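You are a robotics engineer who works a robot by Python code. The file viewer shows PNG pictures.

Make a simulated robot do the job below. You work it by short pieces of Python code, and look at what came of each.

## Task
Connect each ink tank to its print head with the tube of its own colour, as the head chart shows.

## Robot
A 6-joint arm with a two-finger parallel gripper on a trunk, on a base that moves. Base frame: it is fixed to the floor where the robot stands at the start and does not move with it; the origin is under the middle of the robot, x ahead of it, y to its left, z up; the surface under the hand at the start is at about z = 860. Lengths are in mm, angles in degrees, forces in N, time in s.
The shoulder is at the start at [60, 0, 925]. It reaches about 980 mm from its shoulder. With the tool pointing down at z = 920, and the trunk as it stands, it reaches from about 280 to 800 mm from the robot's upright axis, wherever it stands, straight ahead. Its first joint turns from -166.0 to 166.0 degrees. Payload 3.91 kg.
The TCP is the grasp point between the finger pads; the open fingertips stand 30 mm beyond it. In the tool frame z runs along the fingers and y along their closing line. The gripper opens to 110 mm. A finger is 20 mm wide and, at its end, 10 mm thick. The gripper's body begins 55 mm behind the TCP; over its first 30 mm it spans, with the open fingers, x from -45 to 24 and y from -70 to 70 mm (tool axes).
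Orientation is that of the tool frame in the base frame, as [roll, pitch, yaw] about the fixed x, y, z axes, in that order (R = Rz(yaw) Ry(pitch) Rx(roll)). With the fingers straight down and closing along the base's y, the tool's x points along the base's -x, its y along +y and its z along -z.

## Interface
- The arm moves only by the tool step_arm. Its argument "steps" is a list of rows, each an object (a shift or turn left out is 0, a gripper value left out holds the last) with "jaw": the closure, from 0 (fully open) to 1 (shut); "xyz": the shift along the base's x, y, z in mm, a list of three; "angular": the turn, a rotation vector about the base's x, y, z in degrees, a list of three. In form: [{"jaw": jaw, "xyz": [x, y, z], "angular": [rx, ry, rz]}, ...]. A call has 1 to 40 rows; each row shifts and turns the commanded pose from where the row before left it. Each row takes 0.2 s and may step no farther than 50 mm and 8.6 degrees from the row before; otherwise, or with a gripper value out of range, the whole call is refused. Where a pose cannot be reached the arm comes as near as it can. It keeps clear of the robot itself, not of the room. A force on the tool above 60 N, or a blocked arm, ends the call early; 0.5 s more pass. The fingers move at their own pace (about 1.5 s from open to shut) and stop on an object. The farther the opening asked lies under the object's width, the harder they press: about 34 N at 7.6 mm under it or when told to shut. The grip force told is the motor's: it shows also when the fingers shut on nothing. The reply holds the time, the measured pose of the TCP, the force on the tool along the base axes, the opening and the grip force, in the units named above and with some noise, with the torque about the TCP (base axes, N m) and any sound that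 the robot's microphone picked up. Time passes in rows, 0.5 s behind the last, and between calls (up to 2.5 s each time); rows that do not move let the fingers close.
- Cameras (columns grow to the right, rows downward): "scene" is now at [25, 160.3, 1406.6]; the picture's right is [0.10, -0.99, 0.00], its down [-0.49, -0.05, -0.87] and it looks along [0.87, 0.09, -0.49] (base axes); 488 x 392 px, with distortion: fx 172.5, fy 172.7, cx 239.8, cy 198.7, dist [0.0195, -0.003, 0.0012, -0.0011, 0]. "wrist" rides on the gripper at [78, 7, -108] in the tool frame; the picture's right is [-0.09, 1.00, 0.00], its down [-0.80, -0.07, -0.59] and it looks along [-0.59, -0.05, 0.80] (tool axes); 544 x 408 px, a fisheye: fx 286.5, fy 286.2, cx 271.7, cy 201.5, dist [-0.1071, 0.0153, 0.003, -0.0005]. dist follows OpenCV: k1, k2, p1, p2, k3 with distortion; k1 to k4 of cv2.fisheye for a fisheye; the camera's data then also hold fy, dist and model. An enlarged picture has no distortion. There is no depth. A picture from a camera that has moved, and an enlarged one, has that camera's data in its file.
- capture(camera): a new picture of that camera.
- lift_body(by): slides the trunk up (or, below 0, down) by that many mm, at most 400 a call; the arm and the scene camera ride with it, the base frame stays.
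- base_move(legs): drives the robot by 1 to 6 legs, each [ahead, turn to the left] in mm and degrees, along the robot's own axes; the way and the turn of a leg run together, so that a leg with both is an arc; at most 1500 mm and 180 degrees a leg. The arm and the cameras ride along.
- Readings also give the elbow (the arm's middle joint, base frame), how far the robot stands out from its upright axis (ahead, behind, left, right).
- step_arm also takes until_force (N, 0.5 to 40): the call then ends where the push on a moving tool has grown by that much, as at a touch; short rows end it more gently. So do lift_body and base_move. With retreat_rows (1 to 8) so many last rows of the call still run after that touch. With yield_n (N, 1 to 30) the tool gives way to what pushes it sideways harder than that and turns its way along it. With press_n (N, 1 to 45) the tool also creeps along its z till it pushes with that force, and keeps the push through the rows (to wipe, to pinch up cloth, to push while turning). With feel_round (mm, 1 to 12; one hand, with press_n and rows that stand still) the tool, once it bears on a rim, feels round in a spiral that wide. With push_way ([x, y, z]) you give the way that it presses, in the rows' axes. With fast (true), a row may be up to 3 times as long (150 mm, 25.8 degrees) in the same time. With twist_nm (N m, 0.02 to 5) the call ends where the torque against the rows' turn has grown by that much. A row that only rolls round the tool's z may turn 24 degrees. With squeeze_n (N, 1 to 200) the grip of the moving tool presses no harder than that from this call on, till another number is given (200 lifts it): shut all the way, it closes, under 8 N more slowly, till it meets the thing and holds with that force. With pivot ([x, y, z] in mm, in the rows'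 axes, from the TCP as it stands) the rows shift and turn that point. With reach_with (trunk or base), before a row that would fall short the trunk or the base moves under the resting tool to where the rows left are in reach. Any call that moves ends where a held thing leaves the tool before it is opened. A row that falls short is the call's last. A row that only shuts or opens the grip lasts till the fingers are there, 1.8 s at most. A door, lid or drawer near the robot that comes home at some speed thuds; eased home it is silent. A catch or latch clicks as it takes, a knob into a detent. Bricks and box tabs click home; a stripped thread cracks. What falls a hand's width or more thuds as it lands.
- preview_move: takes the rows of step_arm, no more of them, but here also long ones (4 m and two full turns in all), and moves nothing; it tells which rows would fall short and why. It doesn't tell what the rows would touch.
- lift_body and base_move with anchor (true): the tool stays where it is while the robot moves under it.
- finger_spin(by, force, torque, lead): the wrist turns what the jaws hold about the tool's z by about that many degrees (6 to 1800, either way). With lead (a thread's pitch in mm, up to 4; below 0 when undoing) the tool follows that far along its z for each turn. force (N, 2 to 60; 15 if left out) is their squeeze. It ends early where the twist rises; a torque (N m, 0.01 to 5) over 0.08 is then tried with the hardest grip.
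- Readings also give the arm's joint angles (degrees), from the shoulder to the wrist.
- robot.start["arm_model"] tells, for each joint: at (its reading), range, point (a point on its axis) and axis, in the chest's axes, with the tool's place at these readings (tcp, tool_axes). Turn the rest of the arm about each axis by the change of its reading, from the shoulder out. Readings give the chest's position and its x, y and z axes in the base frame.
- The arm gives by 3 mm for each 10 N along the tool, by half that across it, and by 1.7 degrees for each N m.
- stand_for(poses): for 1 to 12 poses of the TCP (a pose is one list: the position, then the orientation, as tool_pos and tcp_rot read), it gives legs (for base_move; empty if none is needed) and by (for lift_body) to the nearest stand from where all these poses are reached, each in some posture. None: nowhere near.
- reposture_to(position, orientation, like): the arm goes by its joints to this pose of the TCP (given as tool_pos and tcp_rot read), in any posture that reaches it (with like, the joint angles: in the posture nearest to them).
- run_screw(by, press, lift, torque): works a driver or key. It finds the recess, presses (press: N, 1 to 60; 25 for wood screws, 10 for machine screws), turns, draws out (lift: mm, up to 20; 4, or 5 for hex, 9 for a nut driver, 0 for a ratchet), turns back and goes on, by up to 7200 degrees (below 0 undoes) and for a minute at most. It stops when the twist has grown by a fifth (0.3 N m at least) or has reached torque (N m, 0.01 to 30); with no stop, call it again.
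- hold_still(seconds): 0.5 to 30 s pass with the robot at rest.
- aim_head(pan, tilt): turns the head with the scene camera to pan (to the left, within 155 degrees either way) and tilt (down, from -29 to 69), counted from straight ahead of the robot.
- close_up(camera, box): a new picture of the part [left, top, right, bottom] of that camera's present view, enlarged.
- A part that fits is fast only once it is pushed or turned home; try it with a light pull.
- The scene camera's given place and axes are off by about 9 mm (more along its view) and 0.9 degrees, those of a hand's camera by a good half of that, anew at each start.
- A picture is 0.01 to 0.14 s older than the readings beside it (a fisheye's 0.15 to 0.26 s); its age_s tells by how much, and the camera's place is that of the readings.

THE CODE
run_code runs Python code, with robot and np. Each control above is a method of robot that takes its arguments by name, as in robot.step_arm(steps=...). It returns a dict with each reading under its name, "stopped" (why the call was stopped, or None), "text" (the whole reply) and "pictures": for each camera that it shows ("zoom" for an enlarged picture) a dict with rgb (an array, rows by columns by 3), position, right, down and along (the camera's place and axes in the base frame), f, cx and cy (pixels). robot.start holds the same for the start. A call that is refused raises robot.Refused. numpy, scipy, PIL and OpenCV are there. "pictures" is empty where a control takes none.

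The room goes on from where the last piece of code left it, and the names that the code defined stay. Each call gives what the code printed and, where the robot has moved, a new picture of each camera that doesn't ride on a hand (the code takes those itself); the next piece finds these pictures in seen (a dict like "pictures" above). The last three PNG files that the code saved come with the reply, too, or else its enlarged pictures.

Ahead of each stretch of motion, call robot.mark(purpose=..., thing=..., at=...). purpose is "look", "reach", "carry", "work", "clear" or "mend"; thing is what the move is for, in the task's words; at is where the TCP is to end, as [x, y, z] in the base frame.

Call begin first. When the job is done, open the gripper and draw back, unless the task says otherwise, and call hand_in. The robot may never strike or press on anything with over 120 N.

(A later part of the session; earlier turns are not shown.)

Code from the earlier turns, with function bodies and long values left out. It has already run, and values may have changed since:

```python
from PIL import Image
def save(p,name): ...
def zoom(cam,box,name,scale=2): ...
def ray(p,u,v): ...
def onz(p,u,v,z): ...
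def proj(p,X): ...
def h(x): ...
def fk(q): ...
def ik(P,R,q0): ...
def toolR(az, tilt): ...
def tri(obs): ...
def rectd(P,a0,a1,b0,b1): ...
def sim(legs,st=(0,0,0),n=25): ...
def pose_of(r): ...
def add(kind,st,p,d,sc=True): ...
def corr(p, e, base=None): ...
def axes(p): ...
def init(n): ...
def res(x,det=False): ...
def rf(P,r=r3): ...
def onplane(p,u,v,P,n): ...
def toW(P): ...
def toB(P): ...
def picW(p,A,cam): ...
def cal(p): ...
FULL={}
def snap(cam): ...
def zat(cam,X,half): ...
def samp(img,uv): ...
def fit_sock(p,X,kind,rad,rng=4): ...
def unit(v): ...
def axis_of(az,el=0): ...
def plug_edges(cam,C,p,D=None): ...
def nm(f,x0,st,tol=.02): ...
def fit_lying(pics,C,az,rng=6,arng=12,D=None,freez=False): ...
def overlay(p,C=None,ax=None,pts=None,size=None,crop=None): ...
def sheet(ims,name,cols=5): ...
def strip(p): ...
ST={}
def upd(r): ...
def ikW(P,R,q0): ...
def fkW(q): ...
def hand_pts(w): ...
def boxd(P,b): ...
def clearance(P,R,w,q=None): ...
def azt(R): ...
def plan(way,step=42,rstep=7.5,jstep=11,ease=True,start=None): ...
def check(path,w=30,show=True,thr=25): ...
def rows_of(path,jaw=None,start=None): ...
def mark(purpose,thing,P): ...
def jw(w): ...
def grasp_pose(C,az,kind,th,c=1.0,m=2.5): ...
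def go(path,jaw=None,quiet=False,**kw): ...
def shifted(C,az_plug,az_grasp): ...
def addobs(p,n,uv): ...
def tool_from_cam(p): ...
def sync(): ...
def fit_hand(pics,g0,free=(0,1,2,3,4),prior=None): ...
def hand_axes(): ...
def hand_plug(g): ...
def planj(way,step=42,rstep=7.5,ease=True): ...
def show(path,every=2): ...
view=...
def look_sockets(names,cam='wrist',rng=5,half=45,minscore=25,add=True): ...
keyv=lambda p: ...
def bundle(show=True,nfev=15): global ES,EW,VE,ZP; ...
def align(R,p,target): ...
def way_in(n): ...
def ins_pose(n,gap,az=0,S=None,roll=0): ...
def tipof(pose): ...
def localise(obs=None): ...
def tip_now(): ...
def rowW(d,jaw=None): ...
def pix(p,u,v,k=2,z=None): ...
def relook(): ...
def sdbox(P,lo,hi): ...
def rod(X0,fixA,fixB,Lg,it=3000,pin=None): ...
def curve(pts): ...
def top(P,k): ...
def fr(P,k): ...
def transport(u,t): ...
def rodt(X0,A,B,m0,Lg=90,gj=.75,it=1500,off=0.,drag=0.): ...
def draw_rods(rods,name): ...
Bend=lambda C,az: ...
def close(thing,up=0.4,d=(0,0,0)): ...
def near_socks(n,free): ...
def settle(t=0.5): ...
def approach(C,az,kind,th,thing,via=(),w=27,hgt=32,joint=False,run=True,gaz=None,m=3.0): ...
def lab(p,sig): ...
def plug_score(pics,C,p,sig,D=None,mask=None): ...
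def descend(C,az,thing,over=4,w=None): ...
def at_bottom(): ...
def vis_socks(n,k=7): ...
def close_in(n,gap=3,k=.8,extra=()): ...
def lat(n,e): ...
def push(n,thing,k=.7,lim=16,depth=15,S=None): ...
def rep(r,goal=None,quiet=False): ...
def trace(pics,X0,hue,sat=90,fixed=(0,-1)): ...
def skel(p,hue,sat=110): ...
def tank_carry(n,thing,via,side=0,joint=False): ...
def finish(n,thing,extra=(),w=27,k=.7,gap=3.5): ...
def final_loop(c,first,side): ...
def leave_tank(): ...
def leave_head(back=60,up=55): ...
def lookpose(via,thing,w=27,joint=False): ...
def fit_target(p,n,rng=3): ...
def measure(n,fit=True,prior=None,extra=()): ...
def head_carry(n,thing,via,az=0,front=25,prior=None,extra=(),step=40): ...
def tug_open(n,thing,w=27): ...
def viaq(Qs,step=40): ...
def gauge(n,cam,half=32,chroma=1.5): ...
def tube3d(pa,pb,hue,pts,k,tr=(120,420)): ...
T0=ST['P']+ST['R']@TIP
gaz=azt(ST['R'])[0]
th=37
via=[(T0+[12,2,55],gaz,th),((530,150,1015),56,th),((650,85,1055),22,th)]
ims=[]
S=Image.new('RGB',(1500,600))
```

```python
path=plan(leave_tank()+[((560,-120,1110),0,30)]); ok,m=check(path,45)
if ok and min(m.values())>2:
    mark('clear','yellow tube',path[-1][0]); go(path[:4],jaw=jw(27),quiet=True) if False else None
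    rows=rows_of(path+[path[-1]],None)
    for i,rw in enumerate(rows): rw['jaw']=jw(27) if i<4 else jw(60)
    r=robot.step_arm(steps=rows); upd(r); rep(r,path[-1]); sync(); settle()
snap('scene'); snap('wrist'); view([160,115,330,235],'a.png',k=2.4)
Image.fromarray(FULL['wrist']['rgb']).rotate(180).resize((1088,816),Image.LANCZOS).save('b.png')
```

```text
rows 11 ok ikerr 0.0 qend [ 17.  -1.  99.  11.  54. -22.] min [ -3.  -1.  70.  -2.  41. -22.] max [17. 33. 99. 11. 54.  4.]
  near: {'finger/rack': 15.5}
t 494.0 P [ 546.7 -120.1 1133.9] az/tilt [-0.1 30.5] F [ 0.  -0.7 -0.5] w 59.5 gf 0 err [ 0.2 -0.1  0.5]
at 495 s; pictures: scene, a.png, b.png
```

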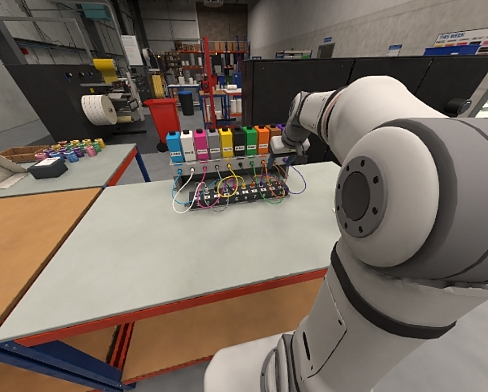

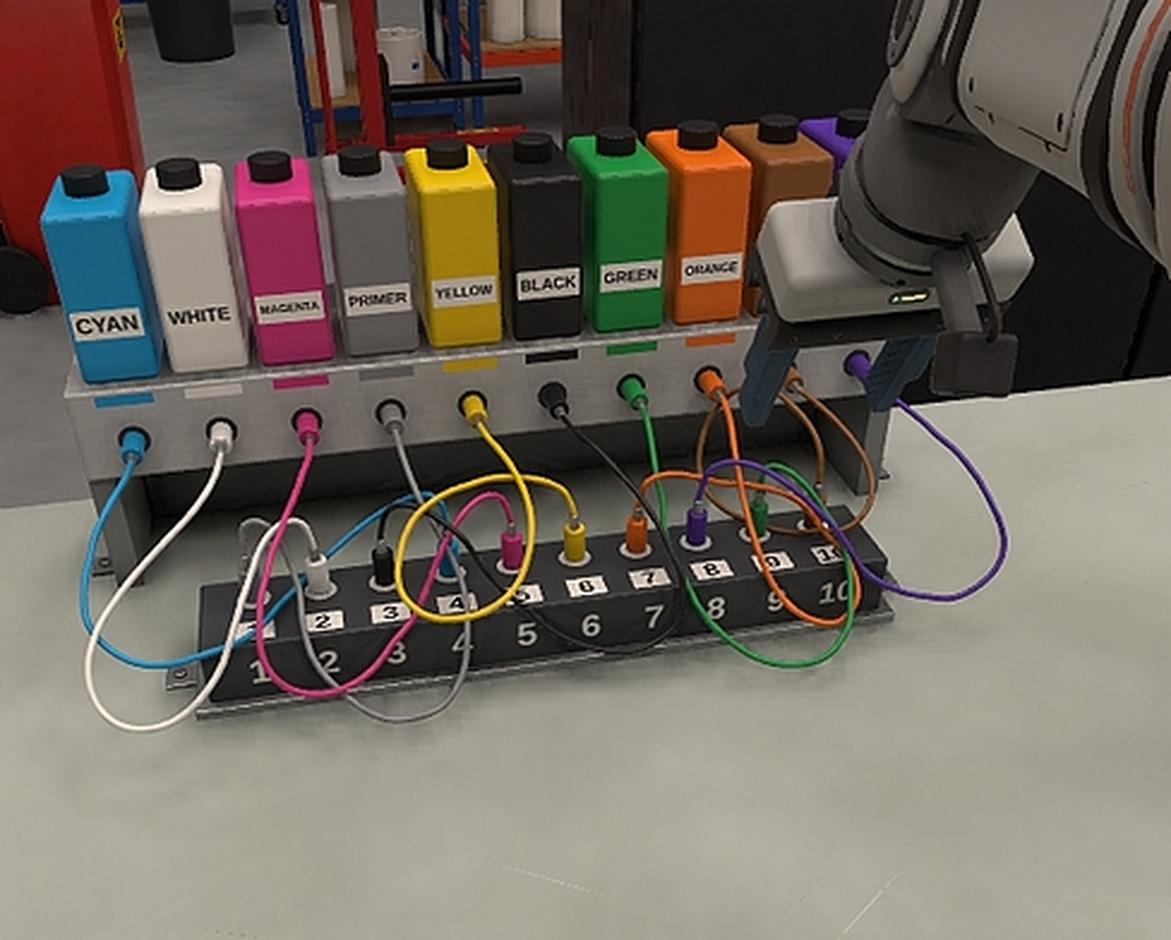

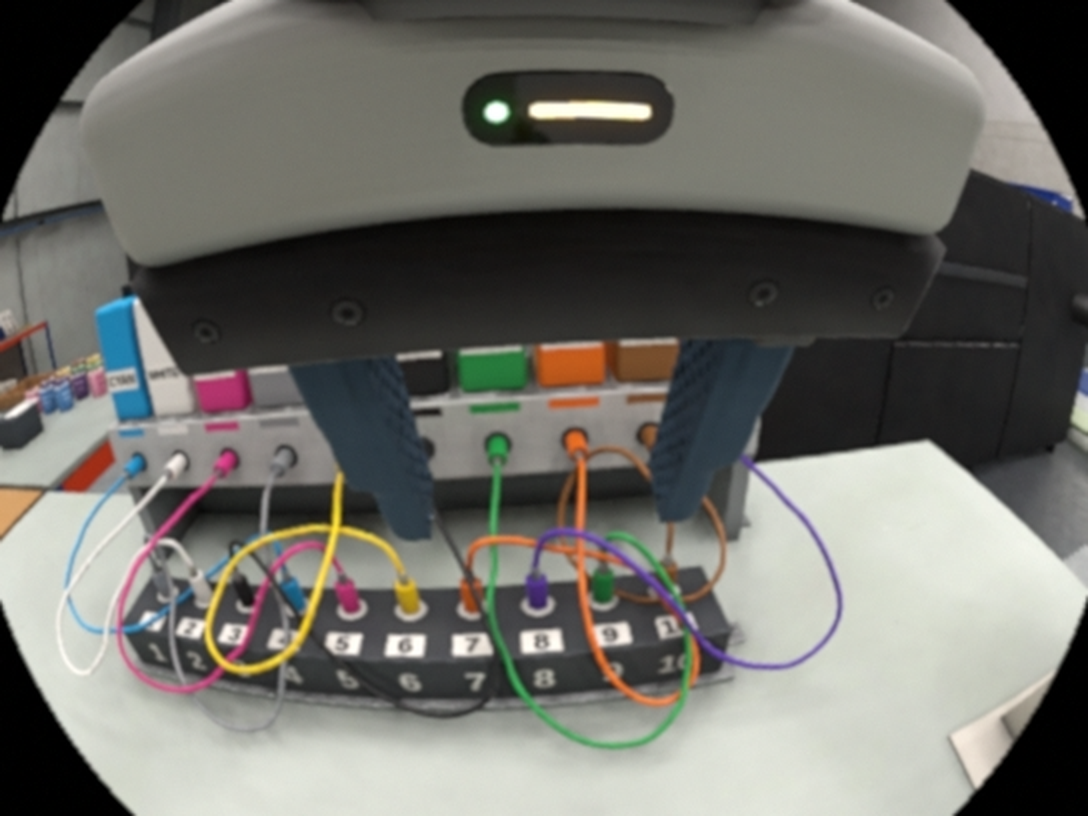

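```python
for cam,name in (('wrist','a.png'),('scene','b.png')):
    ims=[]
    for i in range(1,11):
        n='H%d'%i
        try:
            y,s,s2,im=gauge(n,cam,half=36,chroma=5 if i==1 else 1.5); print(cam,n,np.round(y,1),round(s,1),round(s2,2)); im=im.resize((300,300)); ims.append(im.rotate(180) if cam=='wrist' else im)
        except Exception as ex: print(n,'fail',ex)
    S=Image.new('RGB',(1500,600))
    for k,im in enumerate(ims): S.paste(im,(300*(k%5),300*(k//5)))
    S.save(name)
```

```text
wrist H1 [-0.  -0.3 -1.1] 27.3 2.84
wrist H2 [-0.9 -2.8 -1.6] 23.2 3.82
wrist H3 [-0.1  1.  -0.5] 21.8 3.49
wrist H4 [ 0.2  0.5 -0.5] 15.8 3.29
wrist H5 [0.4 1.2 0.8] 31.1 5.46
wrist H6 [ 0.4  1.7 -0.3] 31.2 5.89
wrist H7 [1.1 3.5 3.4] 22.3 4.77
wrist H8 [ 0.1  1.4 -1. ] 30.7 5.4
wrist H9 [ 0.6  2.3 -0.2] 21.6 4.92
wrist H10 [ 0.2  0.3 -0.6] 17.2 3.83
scene H1 [-5.2  4.3  3.4] 24.8 4.39
scene H2 [ 1.2  4.2 -0.6] 30.7 3.39
scene H3 [-0.1  1.1 -0.4] 25.2 4.99
scene H4 [ 0.2  0.1 -1.3] 22.3 4.1
scene H5 [ 0.3  0.4 -0.2] 23.6 5.99
scene H6 [ 0.4  1.1 -0.8] 31.1 6.08
scene H7 [0.6 2.3 1.6] 30.5 5.78
scene H8 [ 0.2  1.4 -0.6] 30.5 5.65
scene H9 [0.2 1.6 1.4] 26.3 4.91
scene H10 [-0.2  0.1 -0. ] 16.9 3.84
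at 495 s; pictures: a.png, b.png
```

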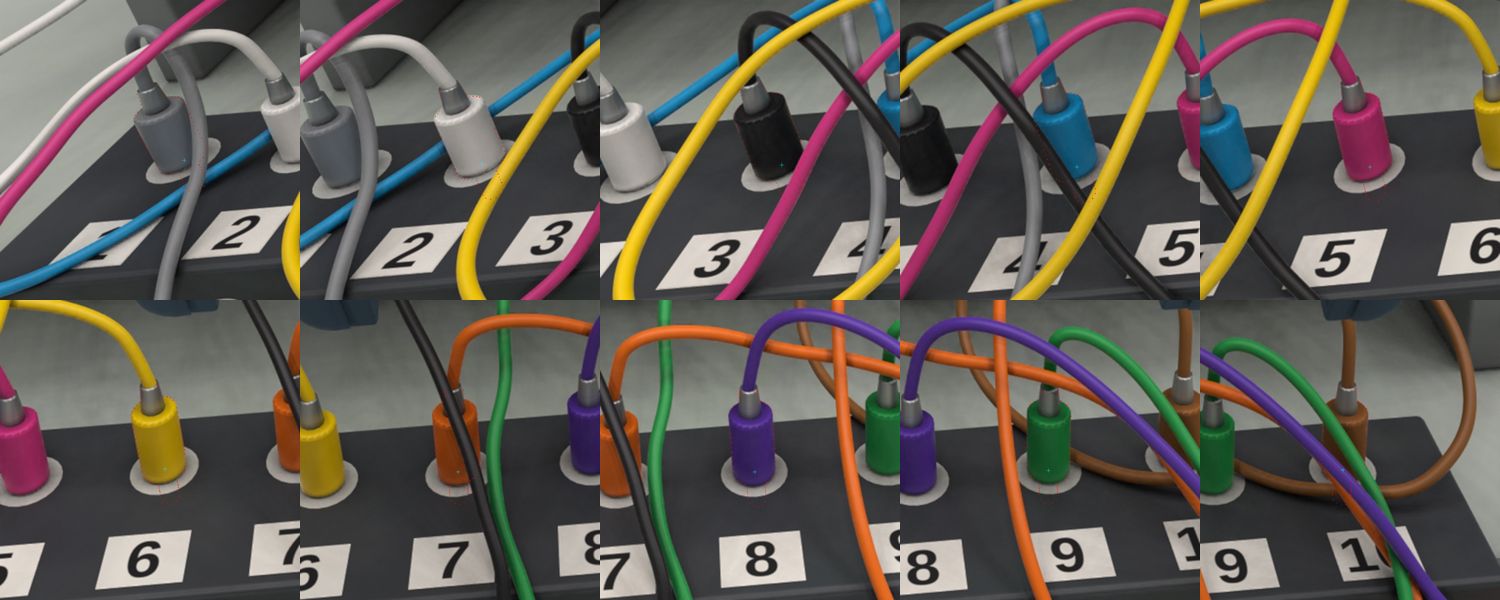

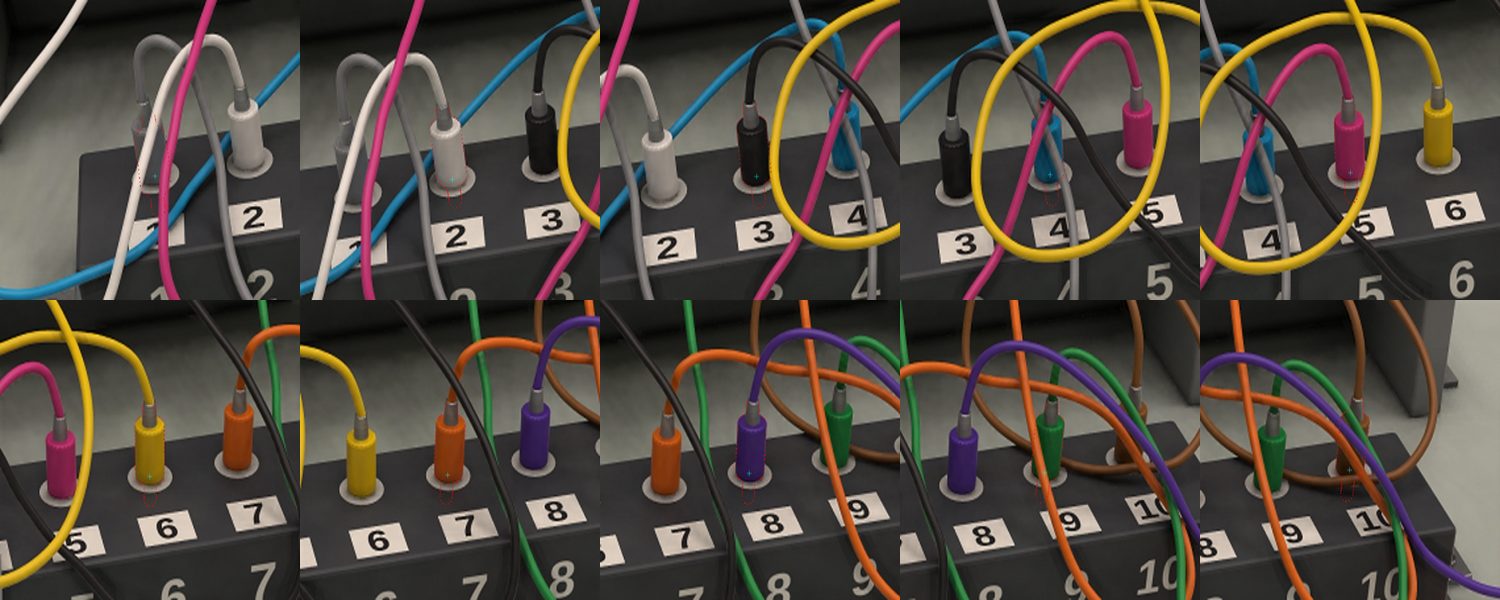

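Request:
hand_in()

```text
Handed in.
```

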